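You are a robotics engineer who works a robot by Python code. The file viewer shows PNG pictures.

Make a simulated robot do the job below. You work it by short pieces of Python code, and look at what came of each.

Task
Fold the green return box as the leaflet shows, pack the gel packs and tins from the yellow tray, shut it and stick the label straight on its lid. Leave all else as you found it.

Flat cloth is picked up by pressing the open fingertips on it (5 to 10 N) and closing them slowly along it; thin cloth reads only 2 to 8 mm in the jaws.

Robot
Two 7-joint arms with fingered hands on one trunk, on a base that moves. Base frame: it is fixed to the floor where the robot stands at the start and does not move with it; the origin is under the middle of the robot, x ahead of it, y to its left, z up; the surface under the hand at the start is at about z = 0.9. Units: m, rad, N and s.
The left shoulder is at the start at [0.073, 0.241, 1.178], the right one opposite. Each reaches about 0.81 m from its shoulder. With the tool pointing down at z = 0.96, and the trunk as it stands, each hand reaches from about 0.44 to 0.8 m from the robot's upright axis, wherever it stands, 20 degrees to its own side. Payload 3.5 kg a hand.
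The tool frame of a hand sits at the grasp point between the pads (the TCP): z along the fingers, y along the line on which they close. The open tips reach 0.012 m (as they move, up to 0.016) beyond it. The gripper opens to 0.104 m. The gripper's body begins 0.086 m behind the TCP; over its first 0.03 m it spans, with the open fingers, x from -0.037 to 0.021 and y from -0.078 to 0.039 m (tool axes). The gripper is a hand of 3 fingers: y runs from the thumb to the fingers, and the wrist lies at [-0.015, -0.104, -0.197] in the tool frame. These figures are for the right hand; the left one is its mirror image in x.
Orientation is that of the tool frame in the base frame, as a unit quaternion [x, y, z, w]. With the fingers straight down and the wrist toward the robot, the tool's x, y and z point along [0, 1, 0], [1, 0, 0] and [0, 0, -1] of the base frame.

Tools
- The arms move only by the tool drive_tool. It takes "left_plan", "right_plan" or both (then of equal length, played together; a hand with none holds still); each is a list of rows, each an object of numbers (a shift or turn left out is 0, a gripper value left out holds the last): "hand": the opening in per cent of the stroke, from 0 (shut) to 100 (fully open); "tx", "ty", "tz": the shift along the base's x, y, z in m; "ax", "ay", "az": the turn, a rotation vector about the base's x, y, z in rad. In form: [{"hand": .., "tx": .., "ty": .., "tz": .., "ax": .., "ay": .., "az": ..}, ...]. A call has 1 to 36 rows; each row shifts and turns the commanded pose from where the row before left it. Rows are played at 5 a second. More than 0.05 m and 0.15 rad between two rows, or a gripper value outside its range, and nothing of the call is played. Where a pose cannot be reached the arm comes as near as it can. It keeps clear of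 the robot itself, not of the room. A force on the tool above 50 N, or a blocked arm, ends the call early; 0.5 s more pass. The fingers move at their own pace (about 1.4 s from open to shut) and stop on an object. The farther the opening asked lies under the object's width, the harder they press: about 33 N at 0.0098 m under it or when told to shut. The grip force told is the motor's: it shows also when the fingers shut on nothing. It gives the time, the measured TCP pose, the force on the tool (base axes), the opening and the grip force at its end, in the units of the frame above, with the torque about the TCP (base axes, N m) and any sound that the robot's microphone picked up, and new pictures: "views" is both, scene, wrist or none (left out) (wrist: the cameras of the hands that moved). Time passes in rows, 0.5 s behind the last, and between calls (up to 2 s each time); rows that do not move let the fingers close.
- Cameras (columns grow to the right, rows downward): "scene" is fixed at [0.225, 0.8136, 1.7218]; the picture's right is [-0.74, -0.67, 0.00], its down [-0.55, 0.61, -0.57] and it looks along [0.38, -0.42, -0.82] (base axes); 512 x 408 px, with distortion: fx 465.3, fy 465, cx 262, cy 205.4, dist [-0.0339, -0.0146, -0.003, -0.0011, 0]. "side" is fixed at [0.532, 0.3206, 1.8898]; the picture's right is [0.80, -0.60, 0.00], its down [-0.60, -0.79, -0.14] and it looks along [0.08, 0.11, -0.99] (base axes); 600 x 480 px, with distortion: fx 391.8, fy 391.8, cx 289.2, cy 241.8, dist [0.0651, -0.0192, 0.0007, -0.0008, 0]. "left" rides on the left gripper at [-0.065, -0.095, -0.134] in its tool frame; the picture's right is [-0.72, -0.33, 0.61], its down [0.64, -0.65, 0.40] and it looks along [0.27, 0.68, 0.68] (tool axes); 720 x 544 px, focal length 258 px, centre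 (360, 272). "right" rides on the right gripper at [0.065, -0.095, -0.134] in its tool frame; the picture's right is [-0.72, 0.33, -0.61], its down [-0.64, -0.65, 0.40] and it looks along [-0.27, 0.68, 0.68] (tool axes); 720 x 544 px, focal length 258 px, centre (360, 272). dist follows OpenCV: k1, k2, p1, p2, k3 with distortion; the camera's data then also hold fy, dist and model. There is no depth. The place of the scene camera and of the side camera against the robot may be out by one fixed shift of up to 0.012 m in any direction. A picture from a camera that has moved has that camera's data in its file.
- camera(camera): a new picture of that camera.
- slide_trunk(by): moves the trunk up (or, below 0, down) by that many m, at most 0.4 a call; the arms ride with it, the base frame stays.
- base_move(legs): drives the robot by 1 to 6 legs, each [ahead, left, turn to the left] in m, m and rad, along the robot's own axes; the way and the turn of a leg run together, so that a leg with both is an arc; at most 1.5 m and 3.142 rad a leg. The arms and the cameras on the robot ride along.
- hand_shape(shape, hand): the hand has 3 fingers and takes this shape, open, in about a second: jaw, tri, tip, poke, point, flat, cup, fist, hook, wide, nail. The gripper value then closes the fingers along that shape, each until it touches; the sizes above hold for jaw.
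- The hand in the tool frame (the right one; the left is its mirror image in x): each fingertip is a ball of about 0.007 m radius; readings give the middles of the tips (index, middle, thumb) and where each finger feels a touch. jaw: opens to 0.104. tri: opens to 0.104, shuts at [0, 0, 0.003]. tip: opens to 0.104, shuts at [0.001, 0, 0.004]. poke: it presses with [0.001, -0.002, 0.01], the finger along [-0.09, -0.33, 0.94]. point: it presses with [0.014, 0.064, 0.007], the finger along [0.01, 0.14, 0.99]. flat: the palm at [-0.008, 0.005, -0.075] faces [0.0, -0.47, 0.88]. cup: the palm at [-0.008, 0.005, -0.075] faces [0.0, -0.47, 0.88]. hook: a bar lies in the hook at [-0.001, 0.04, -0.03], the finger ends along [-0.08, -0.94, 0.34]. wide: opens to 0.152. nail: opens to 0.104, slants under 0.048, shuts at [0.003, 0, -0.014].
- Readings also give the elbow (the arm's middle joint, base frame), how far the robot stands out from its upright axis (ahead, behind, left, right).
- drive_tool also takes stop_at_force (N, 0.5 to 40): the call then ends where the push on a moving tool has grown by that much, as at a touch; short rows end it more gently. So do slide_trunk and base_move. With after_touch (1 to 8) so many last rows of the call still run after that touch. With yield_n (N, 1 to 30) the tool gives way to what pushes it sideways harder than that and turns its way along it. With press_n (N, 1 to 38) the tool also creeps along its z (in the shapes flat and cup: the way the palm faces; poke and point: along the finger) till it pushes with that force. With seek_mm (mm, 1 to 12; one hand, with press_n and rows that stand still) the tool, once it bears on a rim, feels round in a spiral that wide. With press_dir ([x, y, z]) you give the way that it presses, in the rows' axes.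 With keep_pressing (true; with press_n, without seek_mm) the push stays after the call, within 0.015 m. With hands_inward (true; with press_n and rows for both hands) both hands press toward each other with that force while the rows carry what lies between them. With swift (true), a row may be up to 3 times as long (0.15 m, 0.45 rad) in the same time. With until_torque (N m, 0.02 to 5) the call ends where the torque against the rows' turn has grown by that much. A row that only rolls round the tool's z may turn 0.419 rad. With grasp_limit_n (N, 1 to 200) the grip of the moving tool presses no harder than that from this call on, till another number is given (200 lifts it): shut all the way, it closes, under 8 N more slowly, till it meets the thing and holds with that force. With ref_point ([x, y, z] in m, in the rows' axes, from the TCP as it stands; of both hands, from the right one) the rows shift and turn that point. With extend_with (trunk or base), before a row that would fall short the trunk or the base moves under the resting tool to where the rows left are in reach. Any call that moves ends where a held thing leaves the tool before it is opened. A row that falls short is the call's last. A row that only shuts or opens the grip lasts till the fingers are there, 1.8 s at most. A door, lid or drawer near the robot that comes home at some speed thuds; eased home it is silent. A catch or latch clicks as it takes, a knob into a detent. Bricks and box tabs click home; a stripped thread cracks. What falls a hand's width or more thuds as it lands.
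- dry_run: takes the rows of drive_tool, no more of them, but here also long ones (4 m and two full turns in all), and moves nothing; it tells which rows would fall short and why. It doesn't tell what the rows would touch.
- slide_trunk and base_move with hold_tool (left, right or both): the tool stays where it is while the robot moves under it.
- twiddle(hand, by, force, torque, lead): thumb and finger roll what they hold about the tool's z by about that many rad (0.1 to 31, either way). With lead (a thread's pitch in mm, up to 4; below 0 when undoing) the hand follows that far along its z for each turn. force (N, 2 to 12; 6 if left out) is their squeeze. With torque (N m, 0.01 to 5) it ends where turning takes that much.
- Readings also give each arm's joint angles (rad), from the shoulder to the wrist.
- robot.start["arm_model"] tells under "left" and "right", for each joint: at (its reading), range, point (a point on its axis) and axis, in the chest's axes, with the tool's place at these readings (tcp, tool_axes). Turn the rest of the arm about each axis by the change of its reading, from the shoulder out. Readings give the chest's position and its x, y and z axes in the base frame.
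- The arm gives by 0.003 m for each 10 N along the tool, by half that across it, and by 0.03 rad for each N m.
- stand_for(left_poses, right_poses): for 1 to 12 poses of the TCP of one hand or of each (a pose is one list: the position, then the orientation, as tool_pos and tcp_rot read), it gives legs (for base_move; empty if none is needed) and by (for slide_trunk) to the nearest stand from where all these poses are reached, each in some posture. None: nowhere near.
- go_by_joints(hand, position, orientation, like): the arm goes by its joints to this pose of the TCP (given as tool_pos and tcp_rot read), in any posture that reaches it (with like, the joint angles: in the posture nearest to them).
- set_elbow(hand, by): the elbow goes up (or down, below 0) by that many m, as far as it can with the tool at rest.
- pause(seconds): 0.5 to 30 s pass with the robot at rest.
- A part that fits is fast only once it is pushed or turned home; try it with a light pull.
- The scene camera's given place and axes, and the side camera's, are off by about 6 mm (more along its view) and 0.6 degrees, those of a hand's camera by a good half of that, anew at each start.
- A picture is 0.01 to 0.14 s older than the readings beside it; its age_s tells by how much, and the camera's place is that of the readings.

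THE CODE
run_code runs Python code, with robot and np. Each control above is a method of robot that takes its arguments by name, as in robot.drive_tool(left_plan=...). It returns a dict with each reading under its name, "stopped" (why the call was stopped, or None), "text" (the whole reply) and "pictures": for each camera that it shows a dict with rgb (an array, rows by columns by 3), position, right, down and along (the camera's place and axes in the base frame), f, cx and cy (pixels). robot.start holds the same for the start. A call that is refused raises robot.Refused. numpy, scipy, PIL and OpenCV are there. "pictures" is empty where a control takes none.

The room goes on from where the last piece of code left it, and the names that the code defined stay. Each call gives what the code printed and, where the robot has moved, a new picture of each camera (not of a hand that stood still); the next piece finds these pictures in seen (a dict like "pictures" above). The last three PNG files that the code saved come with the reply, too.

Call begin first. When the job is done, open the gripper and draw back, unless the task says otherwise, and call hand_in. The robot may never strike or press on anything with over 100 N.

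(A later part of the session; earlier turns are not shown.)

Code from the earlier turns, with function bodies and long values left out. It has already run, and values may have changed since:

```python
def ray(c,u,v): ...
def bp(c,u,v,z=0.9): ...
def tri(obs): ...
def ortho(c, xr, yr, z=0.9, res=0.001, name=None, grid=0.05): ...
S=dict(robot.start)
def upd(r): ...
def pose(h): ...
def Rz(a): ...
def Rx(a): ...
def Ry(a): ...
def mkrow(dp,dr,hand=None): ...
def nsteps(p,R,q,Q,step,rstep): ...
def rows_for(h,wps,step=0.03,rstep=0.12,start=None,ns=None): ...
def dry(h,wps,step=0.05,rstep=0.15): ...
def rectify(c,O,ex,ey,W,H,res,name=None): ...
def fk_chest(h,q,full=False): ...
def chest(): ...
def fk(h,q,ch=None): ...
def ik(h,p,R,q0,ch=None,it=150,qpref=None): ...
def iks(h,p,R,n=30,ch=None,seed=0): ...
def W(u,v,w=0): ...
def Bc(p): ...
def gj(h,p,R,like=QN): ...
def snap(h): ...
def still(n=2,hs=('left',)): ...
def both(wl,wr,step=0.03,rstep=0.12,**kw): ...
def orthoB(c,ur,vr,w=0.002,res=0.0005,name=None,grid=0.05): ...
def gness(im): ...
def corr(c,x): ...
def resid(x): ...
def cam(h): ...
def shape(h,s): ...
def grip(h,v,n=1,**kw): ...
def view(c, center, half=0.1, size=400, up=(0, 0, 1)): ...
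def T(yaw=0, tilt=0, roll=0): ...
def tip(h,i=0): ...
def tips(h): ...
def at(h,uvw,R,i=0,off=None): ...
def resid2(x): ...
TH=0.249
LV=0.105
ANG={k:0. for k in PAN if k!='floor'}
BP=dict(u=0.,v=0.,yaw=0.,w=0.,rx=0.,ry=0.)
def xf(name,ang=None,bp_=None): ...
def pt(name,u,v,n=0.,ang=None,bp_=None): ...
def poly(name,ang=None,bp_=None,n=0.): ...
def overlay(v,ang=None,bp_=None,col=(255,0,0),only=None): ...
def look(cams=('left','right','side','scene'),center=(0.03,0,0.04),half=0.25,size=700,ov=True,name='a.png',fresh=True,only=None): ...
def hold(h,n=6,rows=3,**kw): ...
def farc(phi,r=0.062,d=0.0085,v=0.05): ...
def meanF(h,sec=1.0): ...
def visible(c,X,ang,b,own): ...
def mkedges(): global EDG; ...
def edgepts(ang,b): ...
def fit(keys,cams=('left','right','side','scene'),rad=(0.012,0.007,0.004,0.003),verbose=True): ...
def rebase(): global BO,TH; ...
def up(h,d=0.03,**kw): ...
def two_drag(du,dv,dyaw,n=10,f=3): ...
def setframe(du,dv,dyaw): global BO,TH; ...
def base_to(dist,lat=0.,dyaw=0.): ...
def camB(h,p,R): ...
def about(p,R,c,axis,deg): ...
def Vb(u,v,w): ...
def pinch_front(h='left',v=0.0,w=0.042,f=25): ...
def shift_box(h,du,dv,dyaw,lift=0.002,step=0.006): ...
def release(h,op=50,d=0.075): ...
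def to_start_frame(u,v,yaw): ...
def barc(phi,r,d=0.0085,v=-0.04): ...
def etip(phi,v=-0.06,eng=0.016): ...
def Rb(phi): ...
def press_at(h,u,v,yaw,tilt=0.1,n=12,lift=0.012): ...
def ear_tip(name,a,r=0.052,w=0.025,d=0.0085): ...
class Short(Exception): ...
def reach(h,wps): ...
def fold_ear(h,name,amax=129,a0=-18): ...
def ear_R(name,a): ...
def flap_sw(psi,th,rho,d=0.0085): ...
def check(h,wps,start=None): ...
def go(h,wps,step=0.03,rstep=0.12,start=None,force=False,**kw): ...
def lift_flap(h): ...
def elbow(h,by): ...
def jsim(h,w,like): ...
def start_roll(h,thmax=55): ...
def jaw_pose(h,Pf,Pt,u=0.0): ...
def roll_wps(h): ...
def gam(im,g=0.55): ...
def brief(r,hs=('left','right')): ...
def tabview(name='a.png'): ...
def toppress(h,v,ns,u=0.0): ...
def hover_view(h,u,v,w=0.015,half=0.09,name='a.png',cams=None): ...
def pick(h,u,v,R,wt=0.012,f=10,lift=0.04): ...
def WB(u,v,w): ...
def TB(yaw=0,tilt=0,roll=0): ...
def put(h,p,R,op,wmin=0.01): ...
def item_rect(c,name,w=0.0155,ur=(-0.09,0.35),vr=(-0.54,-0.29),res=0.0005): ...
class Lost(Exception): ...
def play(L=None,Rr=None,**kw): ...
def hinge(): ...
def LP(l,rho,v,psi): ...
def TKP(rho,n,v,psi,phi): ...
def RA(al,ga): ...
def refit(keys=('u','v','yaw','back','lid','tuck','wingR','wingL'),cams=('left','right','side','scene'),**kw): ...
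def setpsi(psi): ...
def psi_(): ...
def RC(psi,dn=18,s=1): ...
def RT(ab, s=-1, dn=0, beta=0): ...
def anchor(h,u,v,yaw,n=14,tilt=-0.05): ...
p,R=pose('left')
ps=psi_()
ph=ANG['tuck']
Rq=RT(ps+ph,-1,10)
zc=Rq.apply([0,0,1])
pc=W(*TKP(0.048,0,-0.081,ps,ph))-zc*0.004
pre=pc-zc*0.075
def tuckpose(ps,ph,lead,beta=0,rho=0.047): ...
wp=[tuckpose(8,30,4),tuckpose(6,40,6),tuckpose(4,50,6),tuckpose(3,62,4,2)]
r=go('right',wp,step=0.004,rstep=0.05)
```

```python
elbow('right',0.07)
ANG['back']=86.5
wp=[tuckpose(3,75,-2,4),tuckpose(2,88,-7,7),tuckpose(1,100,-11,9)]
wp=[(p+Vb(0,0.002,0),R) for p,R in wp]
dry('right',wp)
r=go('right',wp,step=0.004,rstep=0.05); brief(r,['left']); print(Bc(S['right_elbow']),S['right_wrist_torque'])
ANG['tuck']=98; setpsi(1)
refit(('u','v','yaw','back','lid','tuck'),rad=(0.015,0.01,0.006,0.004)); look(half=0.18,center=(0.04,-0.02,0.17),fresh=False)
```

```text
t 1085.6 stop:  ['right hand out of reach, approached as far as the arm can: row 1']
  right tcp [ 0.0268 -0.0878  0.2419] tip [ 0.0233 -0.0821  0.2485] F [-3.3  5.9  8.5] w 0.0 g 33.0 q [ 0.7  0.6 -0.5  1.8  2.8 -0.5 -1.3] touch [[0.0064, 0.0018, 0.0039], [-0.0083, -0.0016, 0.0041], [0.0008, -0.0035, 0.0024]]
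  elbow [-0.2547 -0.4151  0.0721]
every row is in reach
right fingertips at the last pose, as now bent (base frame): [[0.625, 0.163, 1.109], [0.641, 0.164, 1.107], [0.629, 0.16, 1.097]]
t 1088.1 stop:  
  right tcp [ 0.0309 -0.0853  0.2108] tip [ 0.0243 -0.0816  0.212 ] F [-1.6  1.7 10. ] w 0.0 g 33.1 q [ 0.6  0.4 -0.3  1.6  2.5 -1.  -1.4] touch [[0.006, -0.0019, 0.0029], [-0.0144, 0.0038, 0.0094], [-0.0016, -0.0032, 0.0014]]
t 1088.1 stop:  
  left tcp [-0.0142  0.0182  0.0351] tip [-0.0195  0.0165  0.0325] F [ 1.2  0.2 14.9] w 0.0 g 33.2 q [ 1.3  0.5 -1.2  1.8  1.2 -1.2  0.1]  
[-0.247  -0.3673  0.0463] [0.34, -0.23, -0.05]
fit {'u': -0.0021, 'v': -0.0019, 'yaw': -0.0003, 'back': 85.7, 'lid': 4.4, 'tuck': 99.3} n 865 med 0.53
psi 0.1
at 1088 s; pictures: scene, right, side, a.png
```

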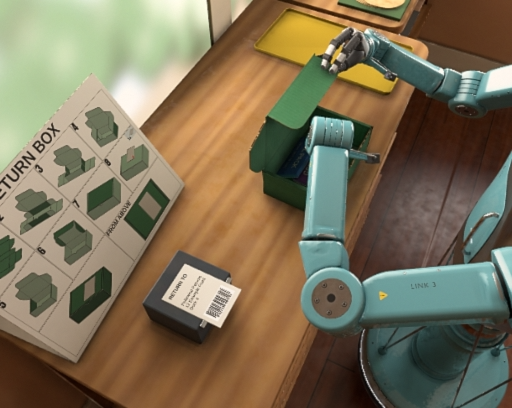

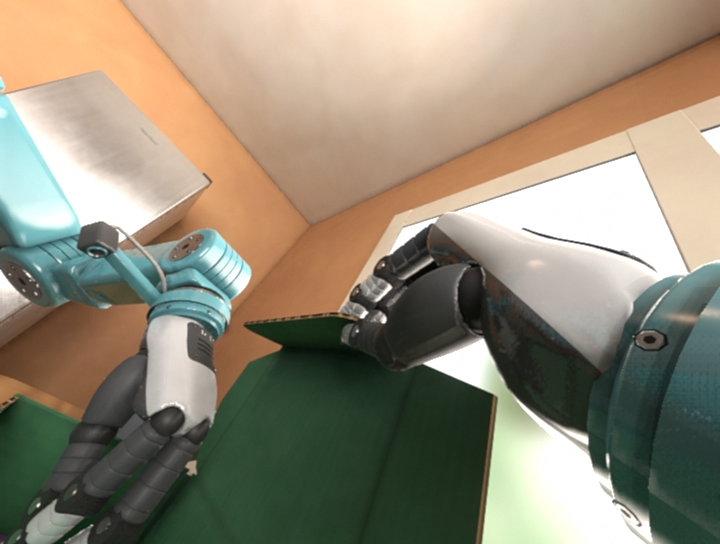

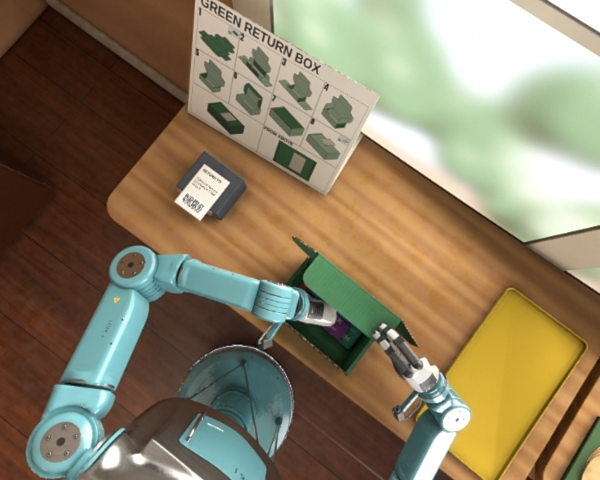

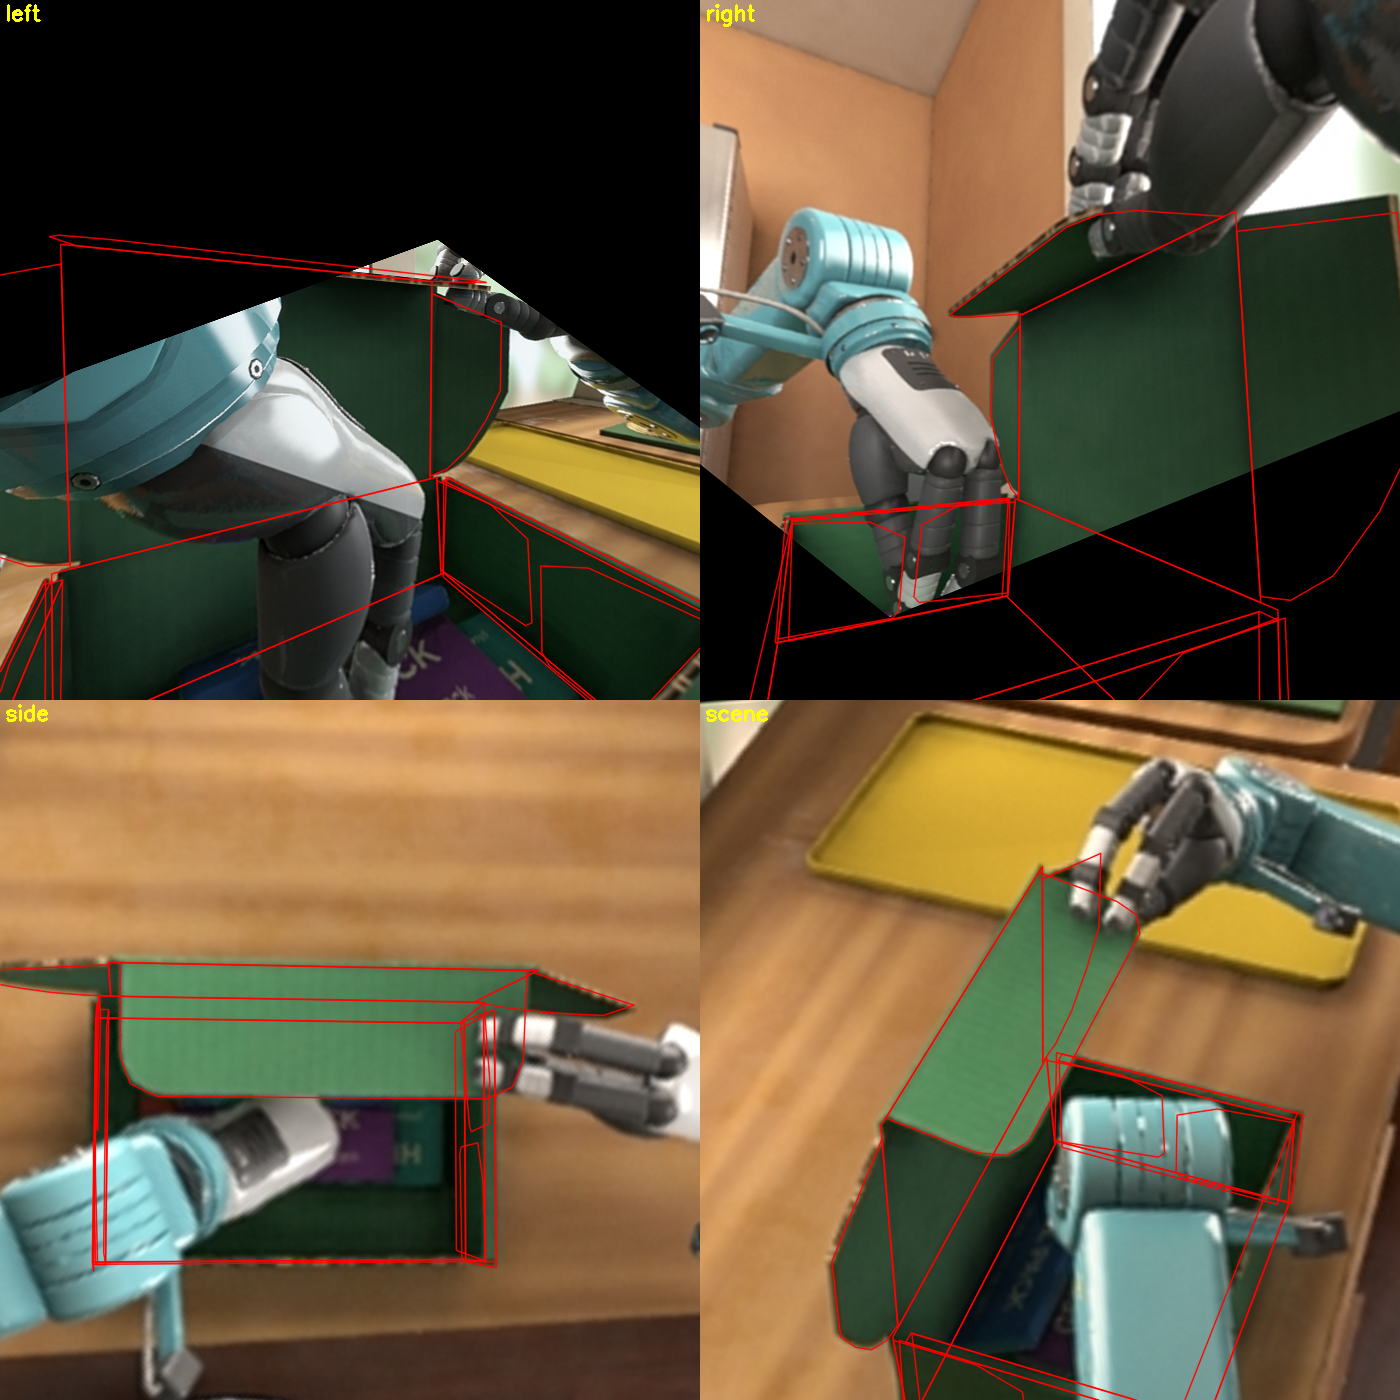

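```python
for ph,ld,be in ((92,-8,8),(84,-5,6),(77,-3,5)):
    p,R=tuckpose(3,ph,ld,be); r=go('right',[(p+Vb(0,0.002,0),R)],step=0.004,rstep=0.05,quiet=True); r=still(3,('right',)); print(ph,Rz(-TH).apply(r['right_mean force']).round(2),Rz(-TH).apply(r['right_wrist_torque']).round(2),Bc(pose('right')[0]))
grip('right',34,2)
p,R=pose('right'); go('right',[(p-R.apply([0,0,0.06]),None)],step=0.015,stop_at_force=3); still(2,('right',))
ANG['tuck']=75; setpsi(6)
refit(('back','lid','tuck'),rad=(0.015,0.01,0.006,0.004)); refit(); look(half=0.18,center=(0.04,-0.02,0.17),fresh=False)
```

```text
92 [-2.1   0.08  8.36] [ 0.21 -0.28  0.02] [ 0.0235 -0.0867  0.2114]
84 [-1.15 -2.21  4.31] [ 0.07 -0.12  0.01] [ 0.0256 -0.0852  0.2189]
77 [-0.37 -1.86  3.81] [ 0.05 -0.12  0.06] [ 0.0256 -0.0854  0.2235]
t 1098.5 stop:  
  right tcp [ 0.0154 -0.1434  0.2281] tip [ 0.0161 -0.1358  0.2527] F [ 0.3 -0.2  0.1] w 0.0346 g 0.0 q [ 0.5  0.5 -0.1  1.8  2.5 -0.9 -1.1]  
fit {'back': 89.2, 'lid': 6.8, 'tuck': 69.4} n 869 med 0.5
psi 5.9
fit {'u': -0.0014, 'v': -0.0024, 'yaw': 0.0003, 'back': 84.6, 'lid': 13.8, 'tuck': 65.9, 'wingR': 20.0, 'wingL': 1.9} n 917 med 0.47
psi 8.5
at 1099 s; pictures: scene, right, side, a.png
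```

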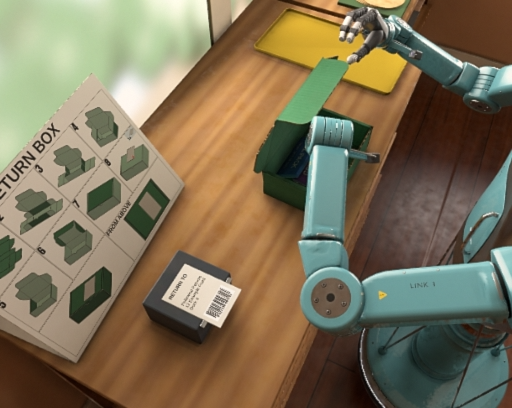

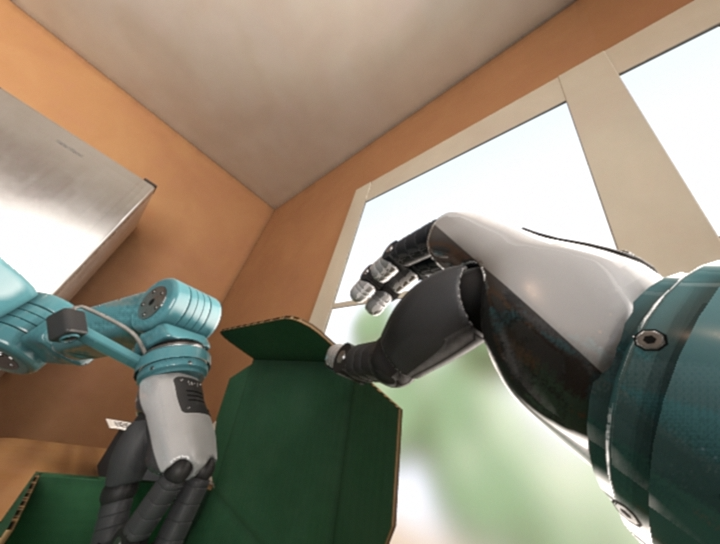

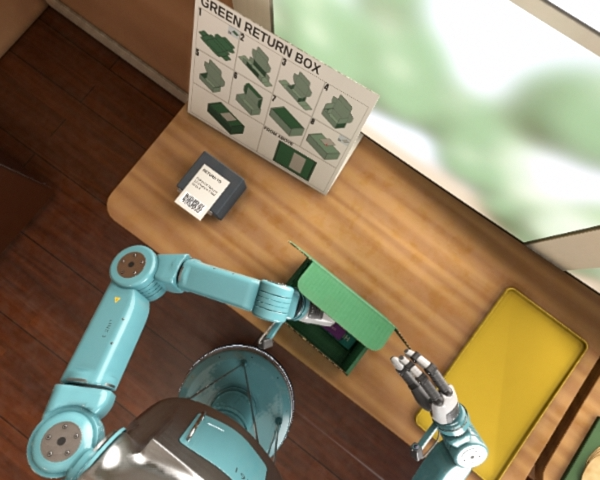

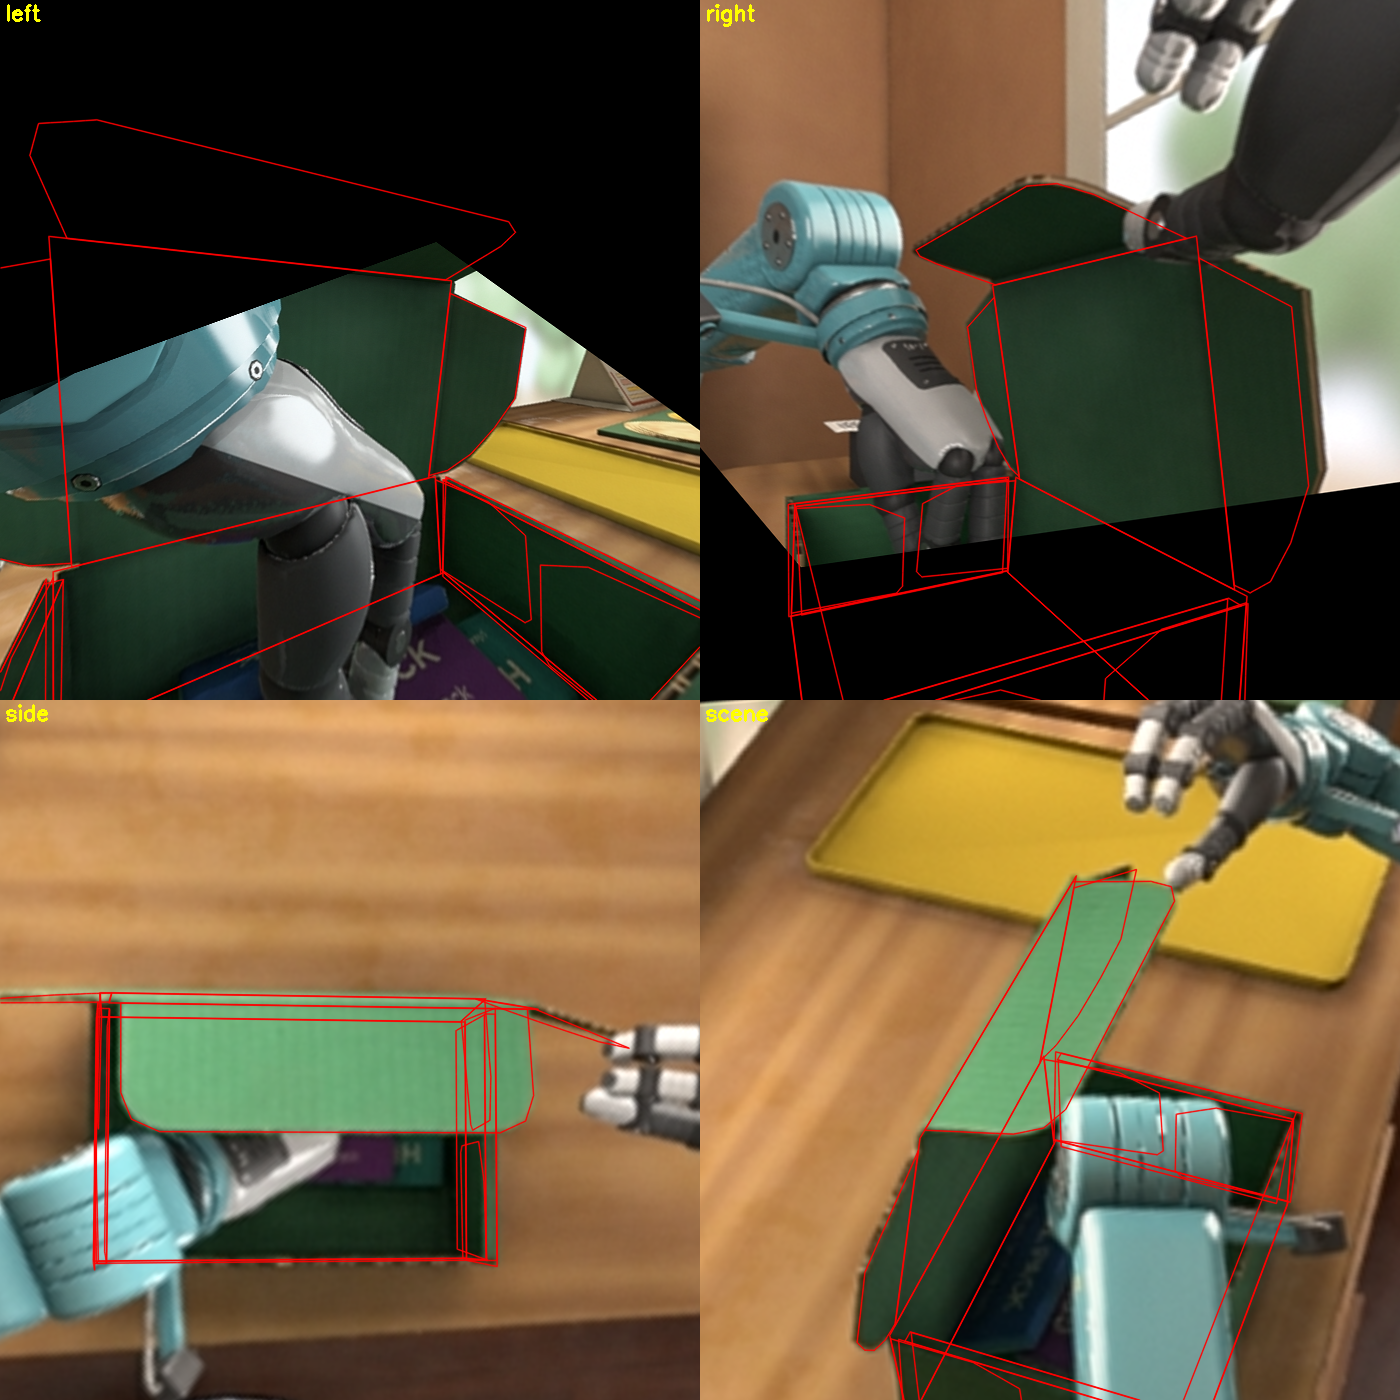

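```python
def WG(s,th,rho,n,l,psi):
    t=np.radians(th); P_=LP(l,rho*np.sin(t)-n*np.cos(t),s*(LV+rho*np.cos(t)+n*np.sin(t)),psi)
    d=Rz(BP['yaw']).apply(P_); return d+[BP['u'],BP['v'],0]
p,R=pose('right'); go('right',[(p+Vb(-0.01,-0.11,0.01),None)],quiet=True)
shape('right','point')
Rw=T(1.3,0.72)
go('right',[at('right',(0.03,-0.24,0.2),Rw),at('right',(0.085,-0.21,0.16),Rw),at('right',WG(-1,17,0.048,0.02,0.08,8.5),Rw)],step=0.02)
print(Bc(S['right_elbow']))
wp=[at('right',WG(-1,th,0.049,0.0085,0.08,ps),T(yw,0.72)) for th,ps,yw in ((17,9,1.3),(30,11,1.3),(45,12,1.3),(60,12,1.25),(72,12,1.2))]
r=go('right',wp,step=0.006); brief(r,['left'])
ANG['wingR']=58; setpsi(18)
refit(('back','lid','tuck','wingR'),rad=(0.02,0.012,0.006,0.004)); look(half=0.18,center=(0.04,-0.04,0.15),fresh=False)
```

```text
t 1105.7 stop:  
  right tcp [ 0.075  -0.209   0.1082] tip [ 0.0741 -0.1597  0.1493] F [-0.  -0.6  1. ] w 0.0 g 0.0 q [ 0.8  0.7 -0.3  1.4  2.  -1.3 -1.1]  
[-0.2303 -0.4363  0.1092]
t 1109.3 stop:  
  right tcp [ 0.013  -0.1804  0.1004] tip [ 0.0158 -0.1325  0.1397] F [ 0.7 -1.2  0.3] w 0.0 g 0.0 q [ 0.5  0.8 -0.2  1.8  1.9 -1.  -0.9] touch [[0.019, 0.0666, 0.0058], -, -]
t 1109.3 stop:  
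  left tcp [-0.014   0.0181  0.035 ] tip [-0.0193  0.0164  0.0324] F [-0.7  1.6 14.7] w 0.0 g 32.9 q [ 1.3  0.5 -1.2  1.8  1.2 -1.2  0.1]  
fit {'back': 86.3, 'lid': 14.1, 'tuck': 67.3, 'wingR': 80.8} n 1096 med 0.53
psi 10.4
at 1109 s; pictures: scene, right, side, a.png
```

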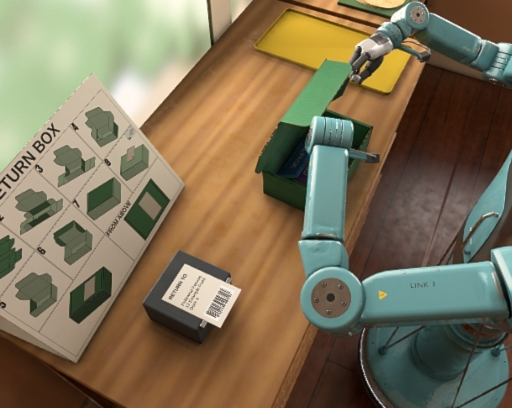

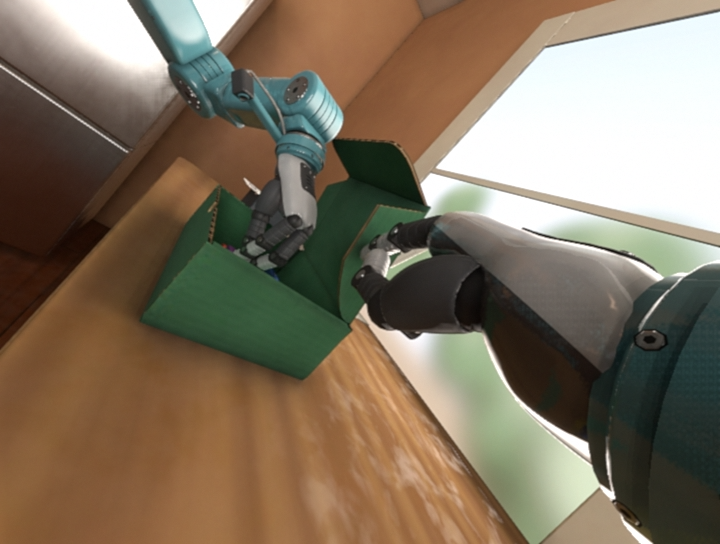

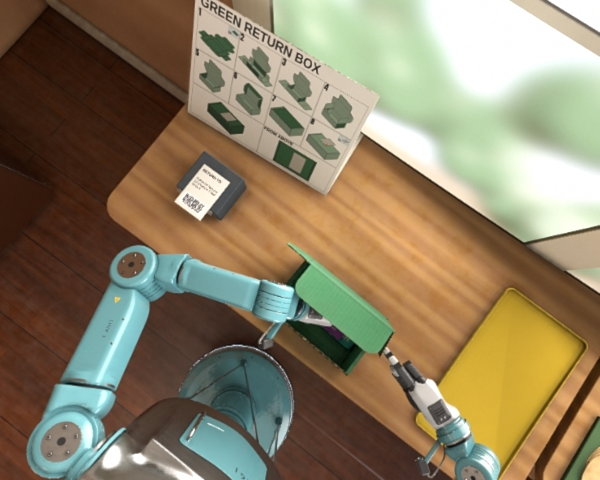

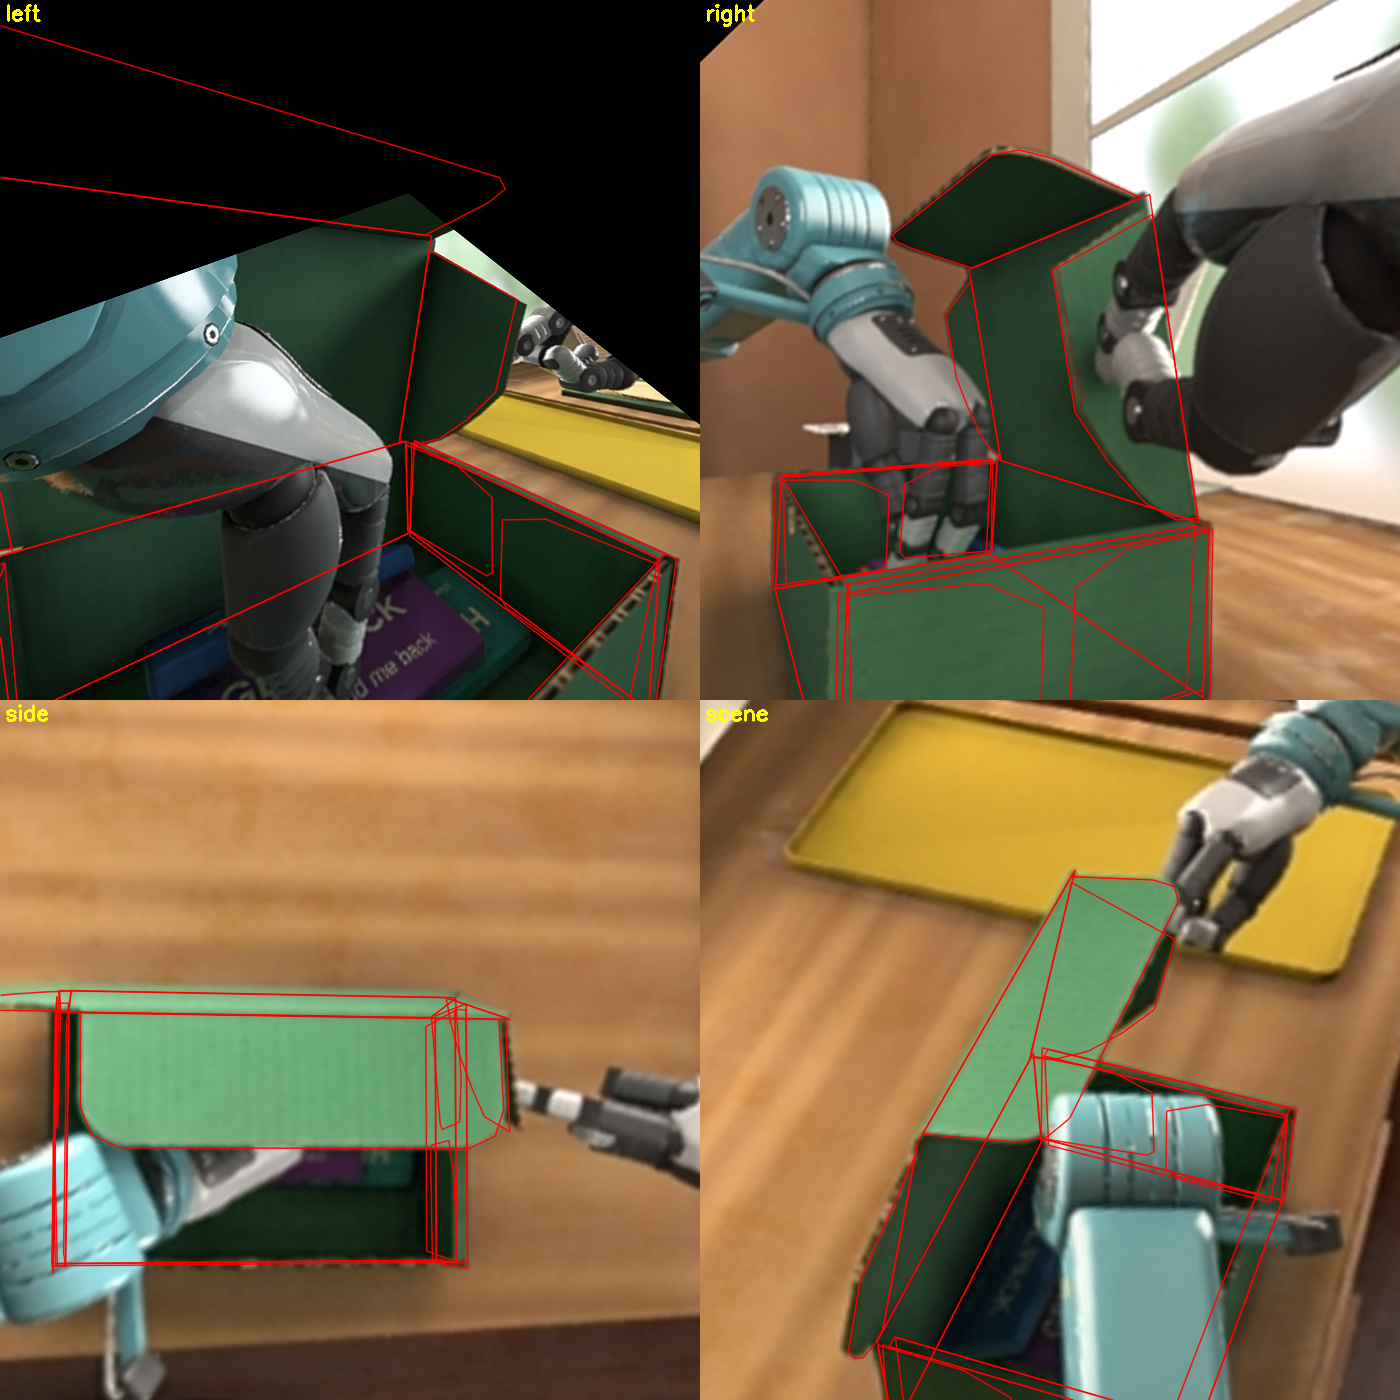

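```python
wp=[at('right',WG(-1,th,0.048,0.0085,0.08,10),T(yw,0.72)) for th,yw in ((85,1.15),(100,1.1),(114,1.05))]
r=go('right',wp,step=0.006); print(meanF('right',0.6))
wp=[at('right',WG(-1,th,0.048,0.0085,0.08,10),T(yw,0.72)) for th,yw in ((100,1.1),(85,1.15),(65,1.2))]
go('right',wp,step=0.008,quiet=True)
p,R=pose('right'); go('right',[(p+Vb(-0.02,-0.03,0.02),None)],quiet=True); still(2,('right',))
ANG['wingR']=83
refit(('back','lid','tuck','wingR'),rad=(0.012,0.006,0.004)); look(half=0.13,center=(0.04,-0.08,0.14),fresh=False)
```

```text
t 1111.6 stop:  
  right tcp [ 0.0057 -0.1436  0.1037] tip [ 0.0183 -0.0963  0.1455] F [-0.6 -2.1 -0.2] w 0.0 g 0.1 q [ 0.5  0.8 -0.3  2.1  1.6 -0.7 -0.6] touch [[0.0118, 0.0707, 0.0046], -, -]
[ 0.2209 -1.1879  0.3   ]
fit {'back': 86.1, 'lid': 11.9, 'tuck': 67.3, 'wingR': 85.9} n 1093 med 0.57
psi 8.0
at 1115 s; pictures: scene, right, side, a.png
```

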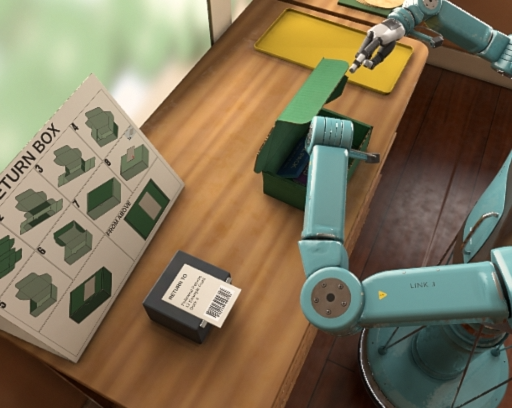

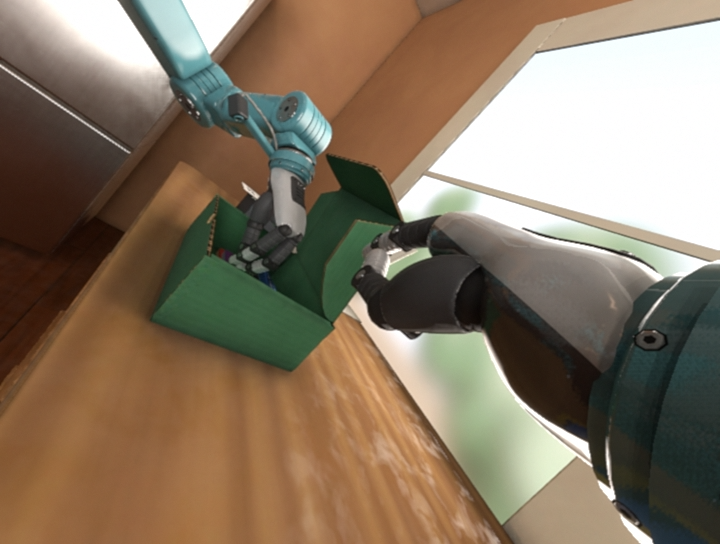

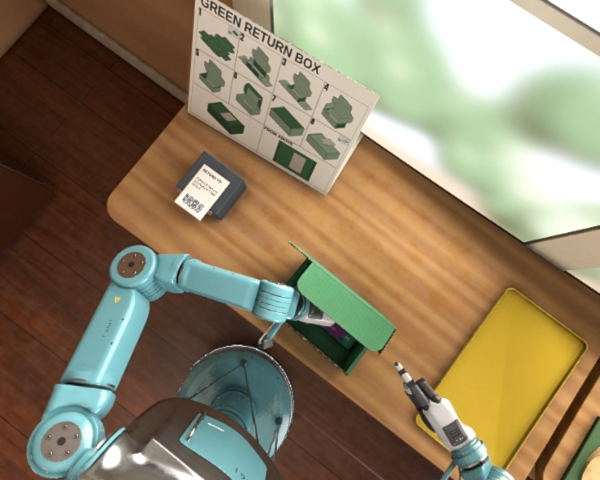

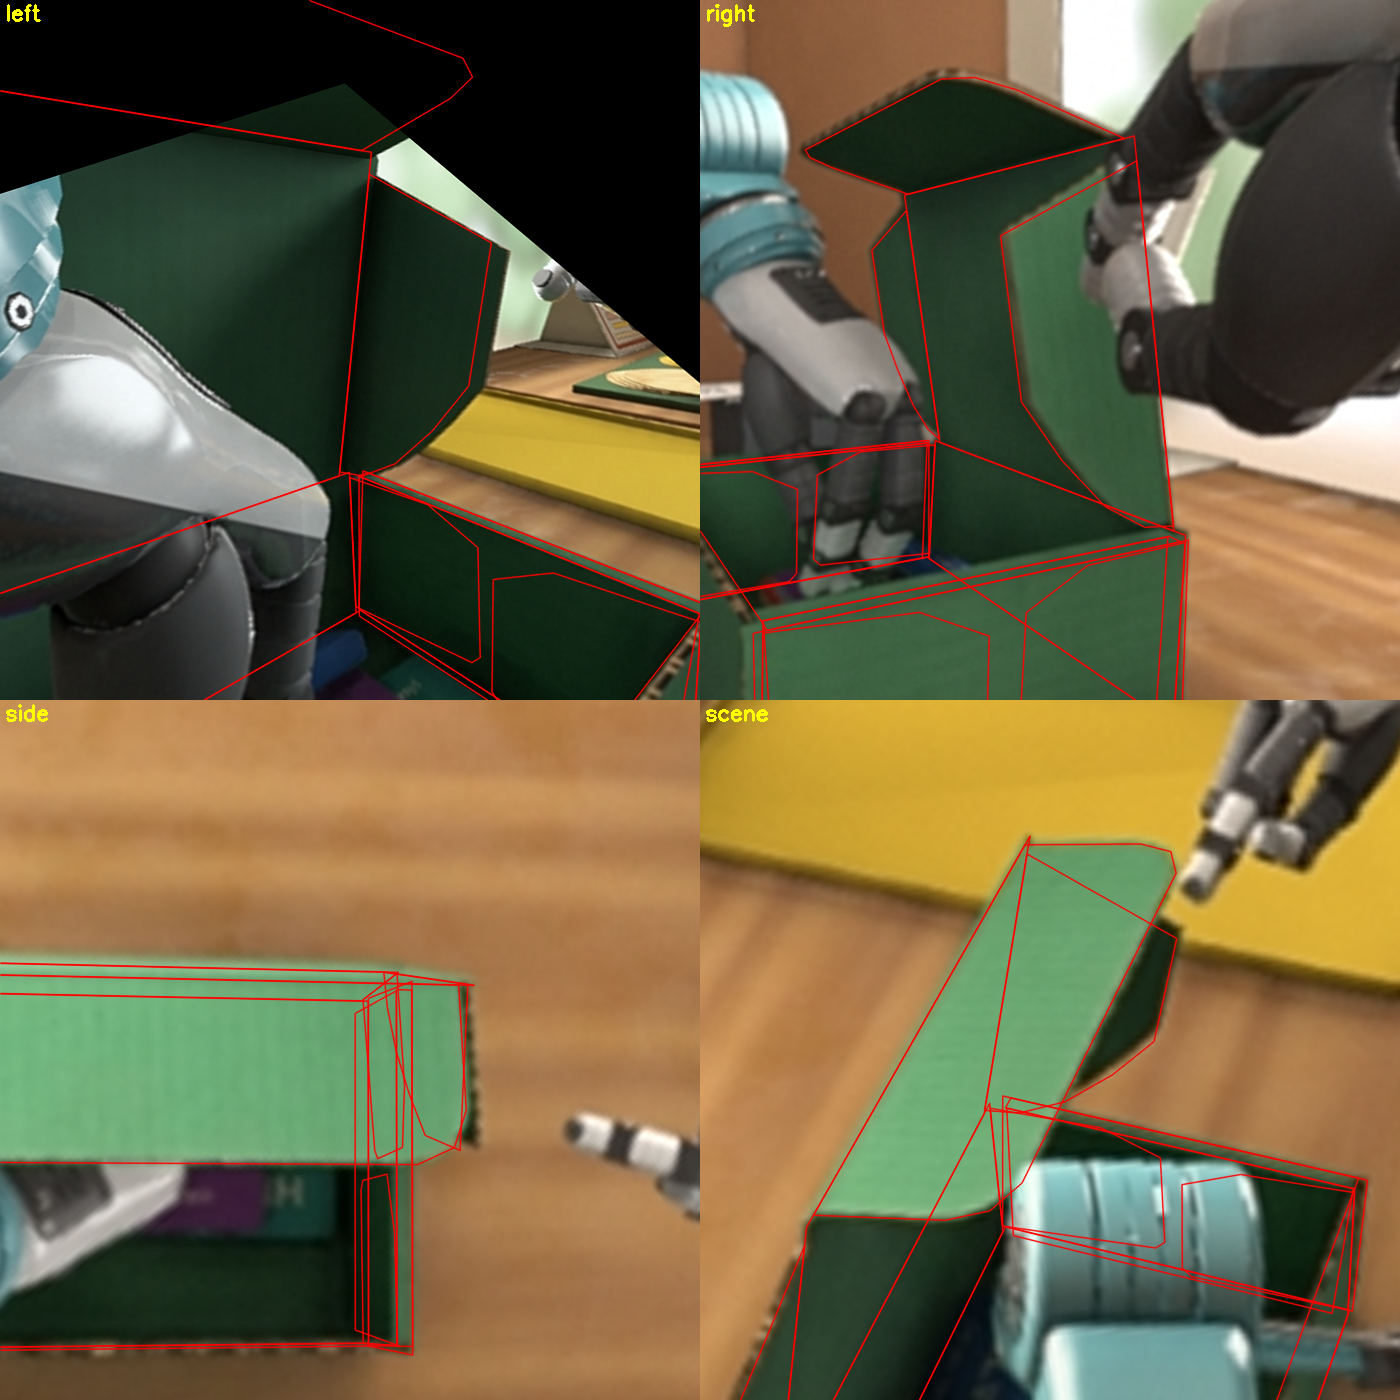

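```python
ANG['wingR']=80; fit(['wingR'],cams=('left','side','scene'),rad=(0.004,0.003))
wp=[at('right',WG(-1,th,0.048,0.0085,0.08,9),T(yw,0.72)) for th,yw in ((68,1.2),(85,1.15),(100,1.1),(120,1.05))]
r=go('right',wp,step=0.007); still(2,('right',))
wp=[at('right',WG(-1,th,0.048,0.0085,0.08,9),T(yw,0.72)) for th,yw in ((100,1.1),(85,1.15),(65,1.2))]
go('right',wp,step=0.008,quiet=True)
p,R=pose('right'); go('right',[(p+Vb(-0.04,-0.04,0.02),None)],quiet=True); still(2,('right',))
ANG['wingR']=85
refit(('wingR',),cams=('left','side','scene'),rad=(0.005,0.003)); 
up('left',0.02,quiet=True); go('left',[(W(-0.035,0.03,0.10),None),(W(-0.045,0.12,0.125),None),(W(-0.04,0.24,0.15),T(-1.2,0.3))],step=0.02)
shape('right','jaw'); grip('right',0,1)
go('right',[(W(-0.05,-0.17,0.13),T(1.1,0))])
anchor('right',-0.014,-0.012,1.05)
refit(); look(half=0.18,center=(0.04,0.0,0.14),fresh=False)
```

```text
fit {'wingR': 76.1} n 801 med 0.5
t 1118.4 stop:  
  right tcp [ 0.0083 -0.1391  0.1029] tip [ 0.0202 -0.0917  0.142 ] F [ 0.7 -3.2 -0.4] w 0.0961 g 0.0 q [ 0.5  0.8 -0.3  2.1  1.6 -0.7 -0.6] touch [[0.0106, 0.067, 0.0061], -, -]
fit {'wingR': 82.6} n 800 med 0.55
psi 8.0
t 1126.2 stop:  
  left tcp [-0.0401  0.2408  0.1517] tip [-0.0454  0.2391  0.1489] F [-0.2  0.3  0.4] w 0.0 g 32.6 q [ 1.1  1.2 -0.7  1.9  2.  -1.2 -0.7]  
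t 1133.3 stop:  
  right tcp [-0.0513 -0.171   0.1296] tip [-0.0558 -0.1661  0.1253] F [-0.8 -0.   0.3] w 0.0 g 33.7 q [ 1.1  0.9 -0.6  2.2  1.5 -1.5  0. ]  
t 1139.2 stop:  
  right tcp [-0.0118 -0.0087  0.0359] tip [-0.0179 -0.0065  0.0327] F [ 1.1  1.  13.6] w 0.0 g 33.0 q [ 1.1  0.4 -1.   1.8  1.  -1.4  0.2]  
fit {'u': -0.0012, 'v': -0.0008, 'yaw': 0.0036, 'back': 84.1, 'lid': 13.9, 'tuck': 70.6, 'wingR': 81.5, 'wingL': 4.5} n 1015 med 0.55
psi 8.1
at 1139 s; pictures: scene, right, left, side, a.png
```

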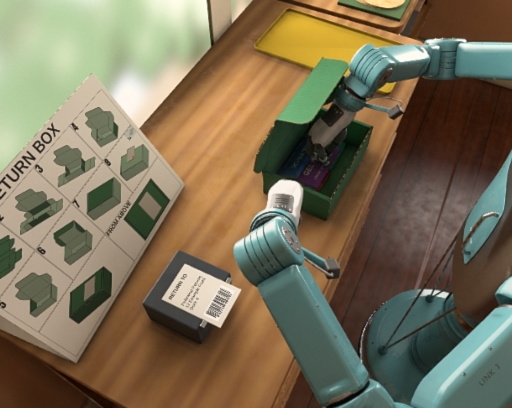

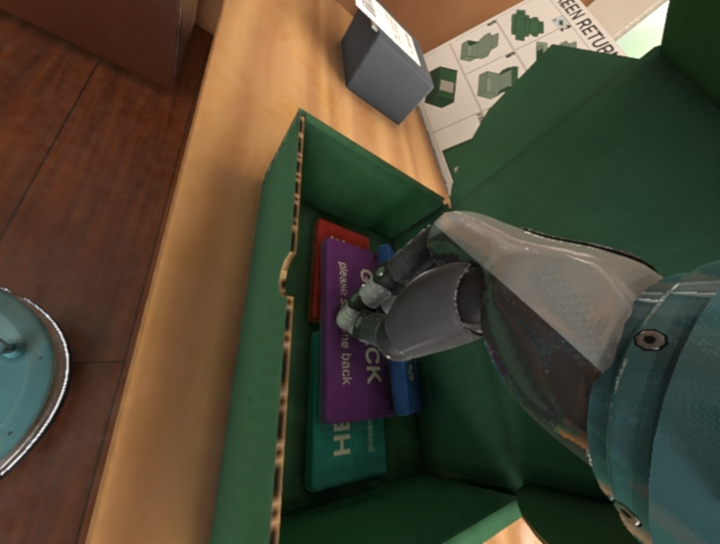

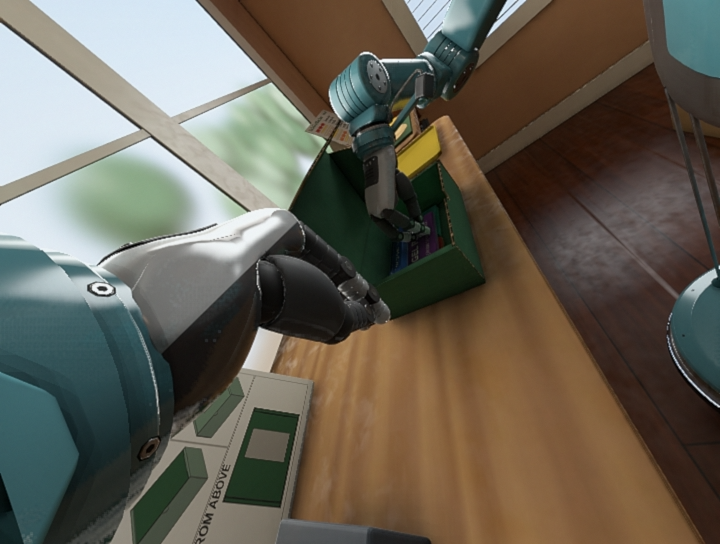

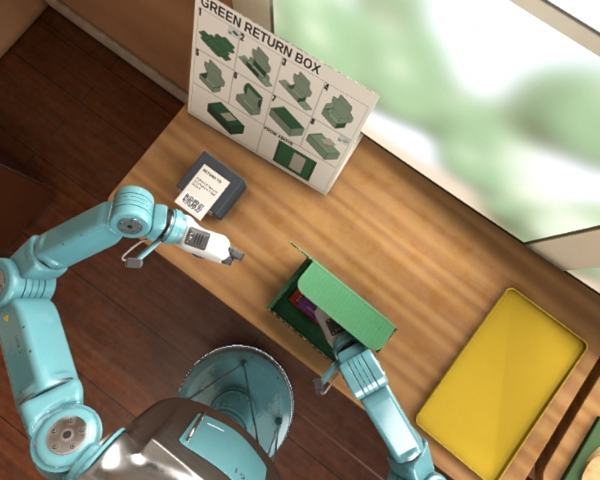

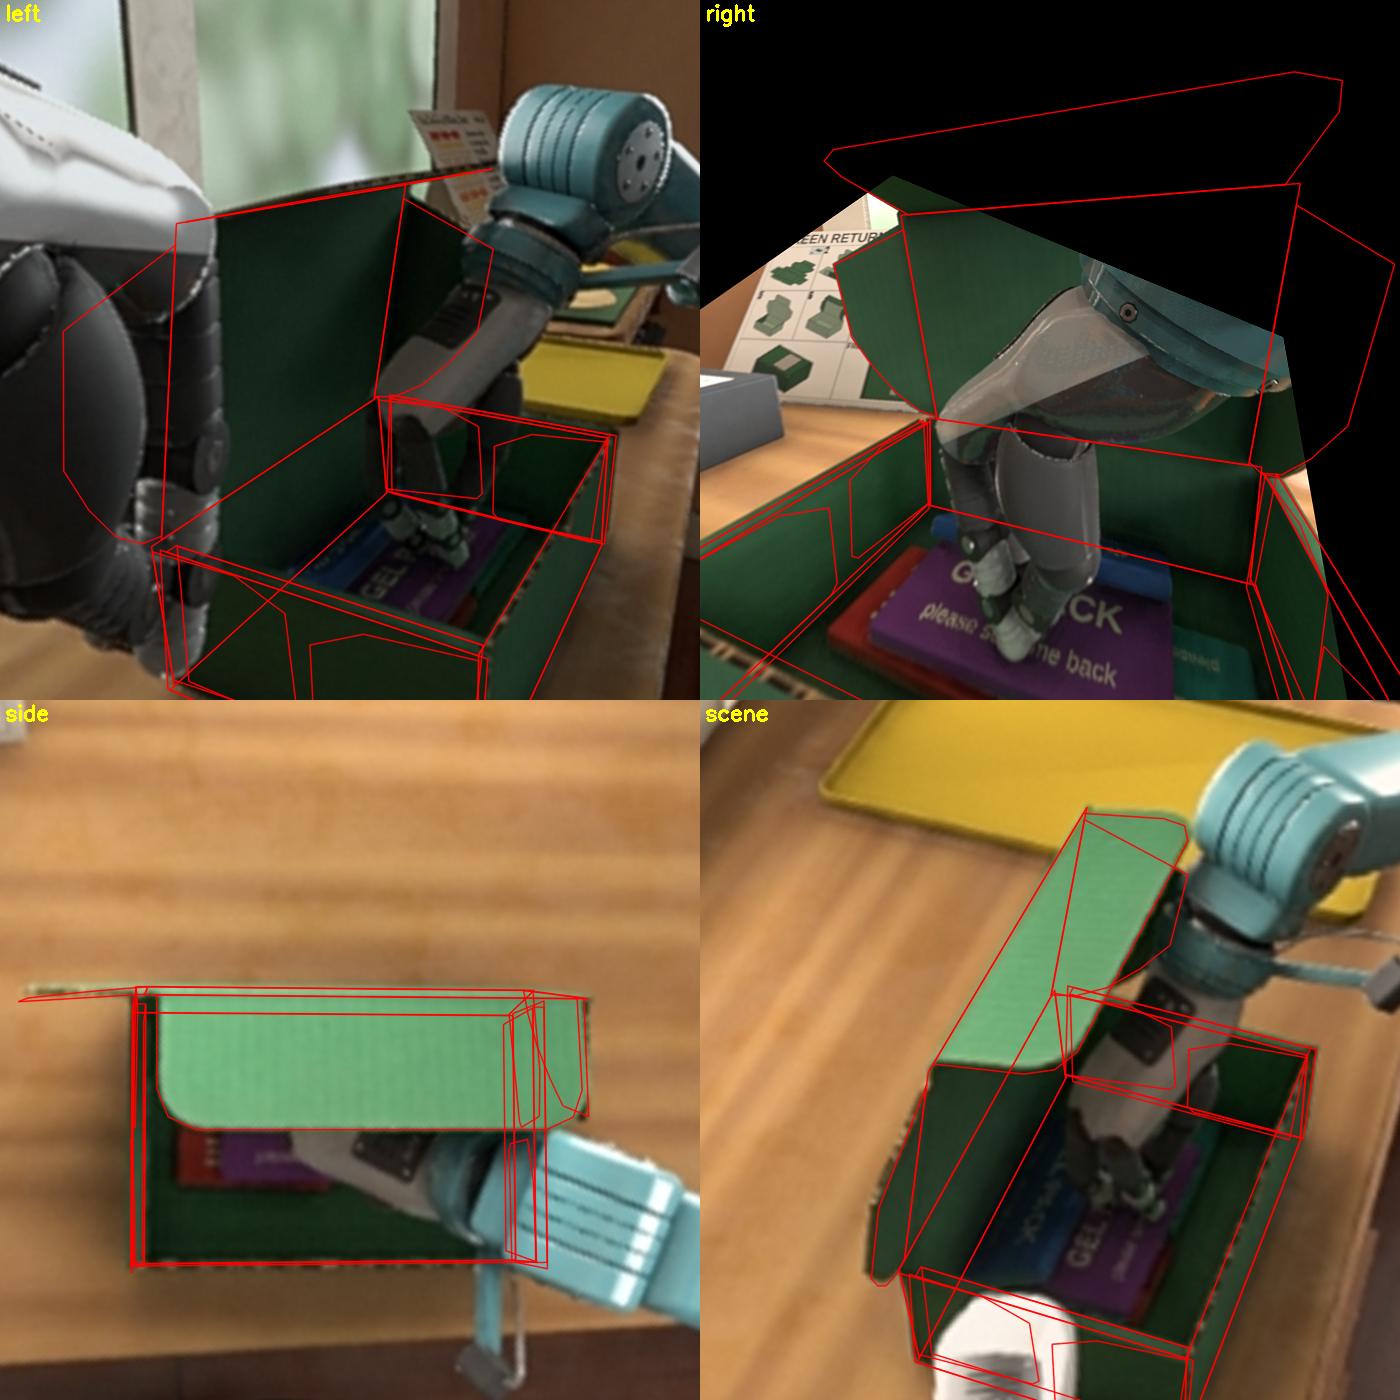

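```python
shape('left','point')
tl=0.58; Rw=T(-1.35,tl)
go('left',[at('left',(0.03,0.235,0.2),Rw),at('left',(0.09,0.215,0.165),Rw),at('left',WG(1,2,0.048,0.02,0.08,8.5),Rw)],step=0.02)
print(Bc(S['left_elbow']))
wp=[at('left',WG(1,th,0.048,0.0085,0.08,ps),T(-yw,tl)) for th,ps,yw in ((2,9,1.35),(15,10,1.35),(30,11,1.35),(45,11,1.3),(60,11,1.25),(72,11,1.2),(85,10,1.15),(100,9,1.1),(112,9,1.05),(123,9,1.05))]
r=go('left',wp,step=0.006); still(2)
wp=[at('left',WG(1,th,0.048,0.0085,0.08,9),T(-yw,tl)) for th,yw in ((100,1.1),(85,1.15),(65,1.2))]
go('left',wp,step=0.008,quiet=True)
p,R=pose('left'); go('left',[(p+Vb(-0.07,0.03,0.02),None)],quiet=True); still(2)
ANG['wingL']=85
refit(('back','lid','tuck','wingR','wingL'),rad=(0.01,0.006,0.004)); look(half=0.16,center=(0.04,0.03,0.14),fresh=False)
```

```text
t 1143.8 stop:  
  left tcp [0.0881 0.2092 0.1188] tip [0.0861 0.1547 0.1538] F [ 0.1 -0.4 -0.7] w 0.0 g 0.0 q [ 1.2  0.7 -0.7  1.1  2.1 -1.4 -1.2]  
[-0.2143  0.4113  0.1812]
t 1149.6 stop:  
  left tcp [0.0061 0.137  0.1103] tip [0.0198 0.0847 0.144 ] F [-0.5  1.8 -0.2] w 0.0962 g 0.0 q [ 0.9  1.  -0.8  2.   1.8 -0.7 -0.6] touch [[-0.0098, 0.0691, 0.0049], -, -]
fit {'back': 86.1, 'lid': 11.4, 'tuck': 66.0, 'wingR': 80.8, 'wingL': 84.7} n 1122 med 0.62
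psi 7.5
at 1154 s; pictures: scene, left, side, a.png
```

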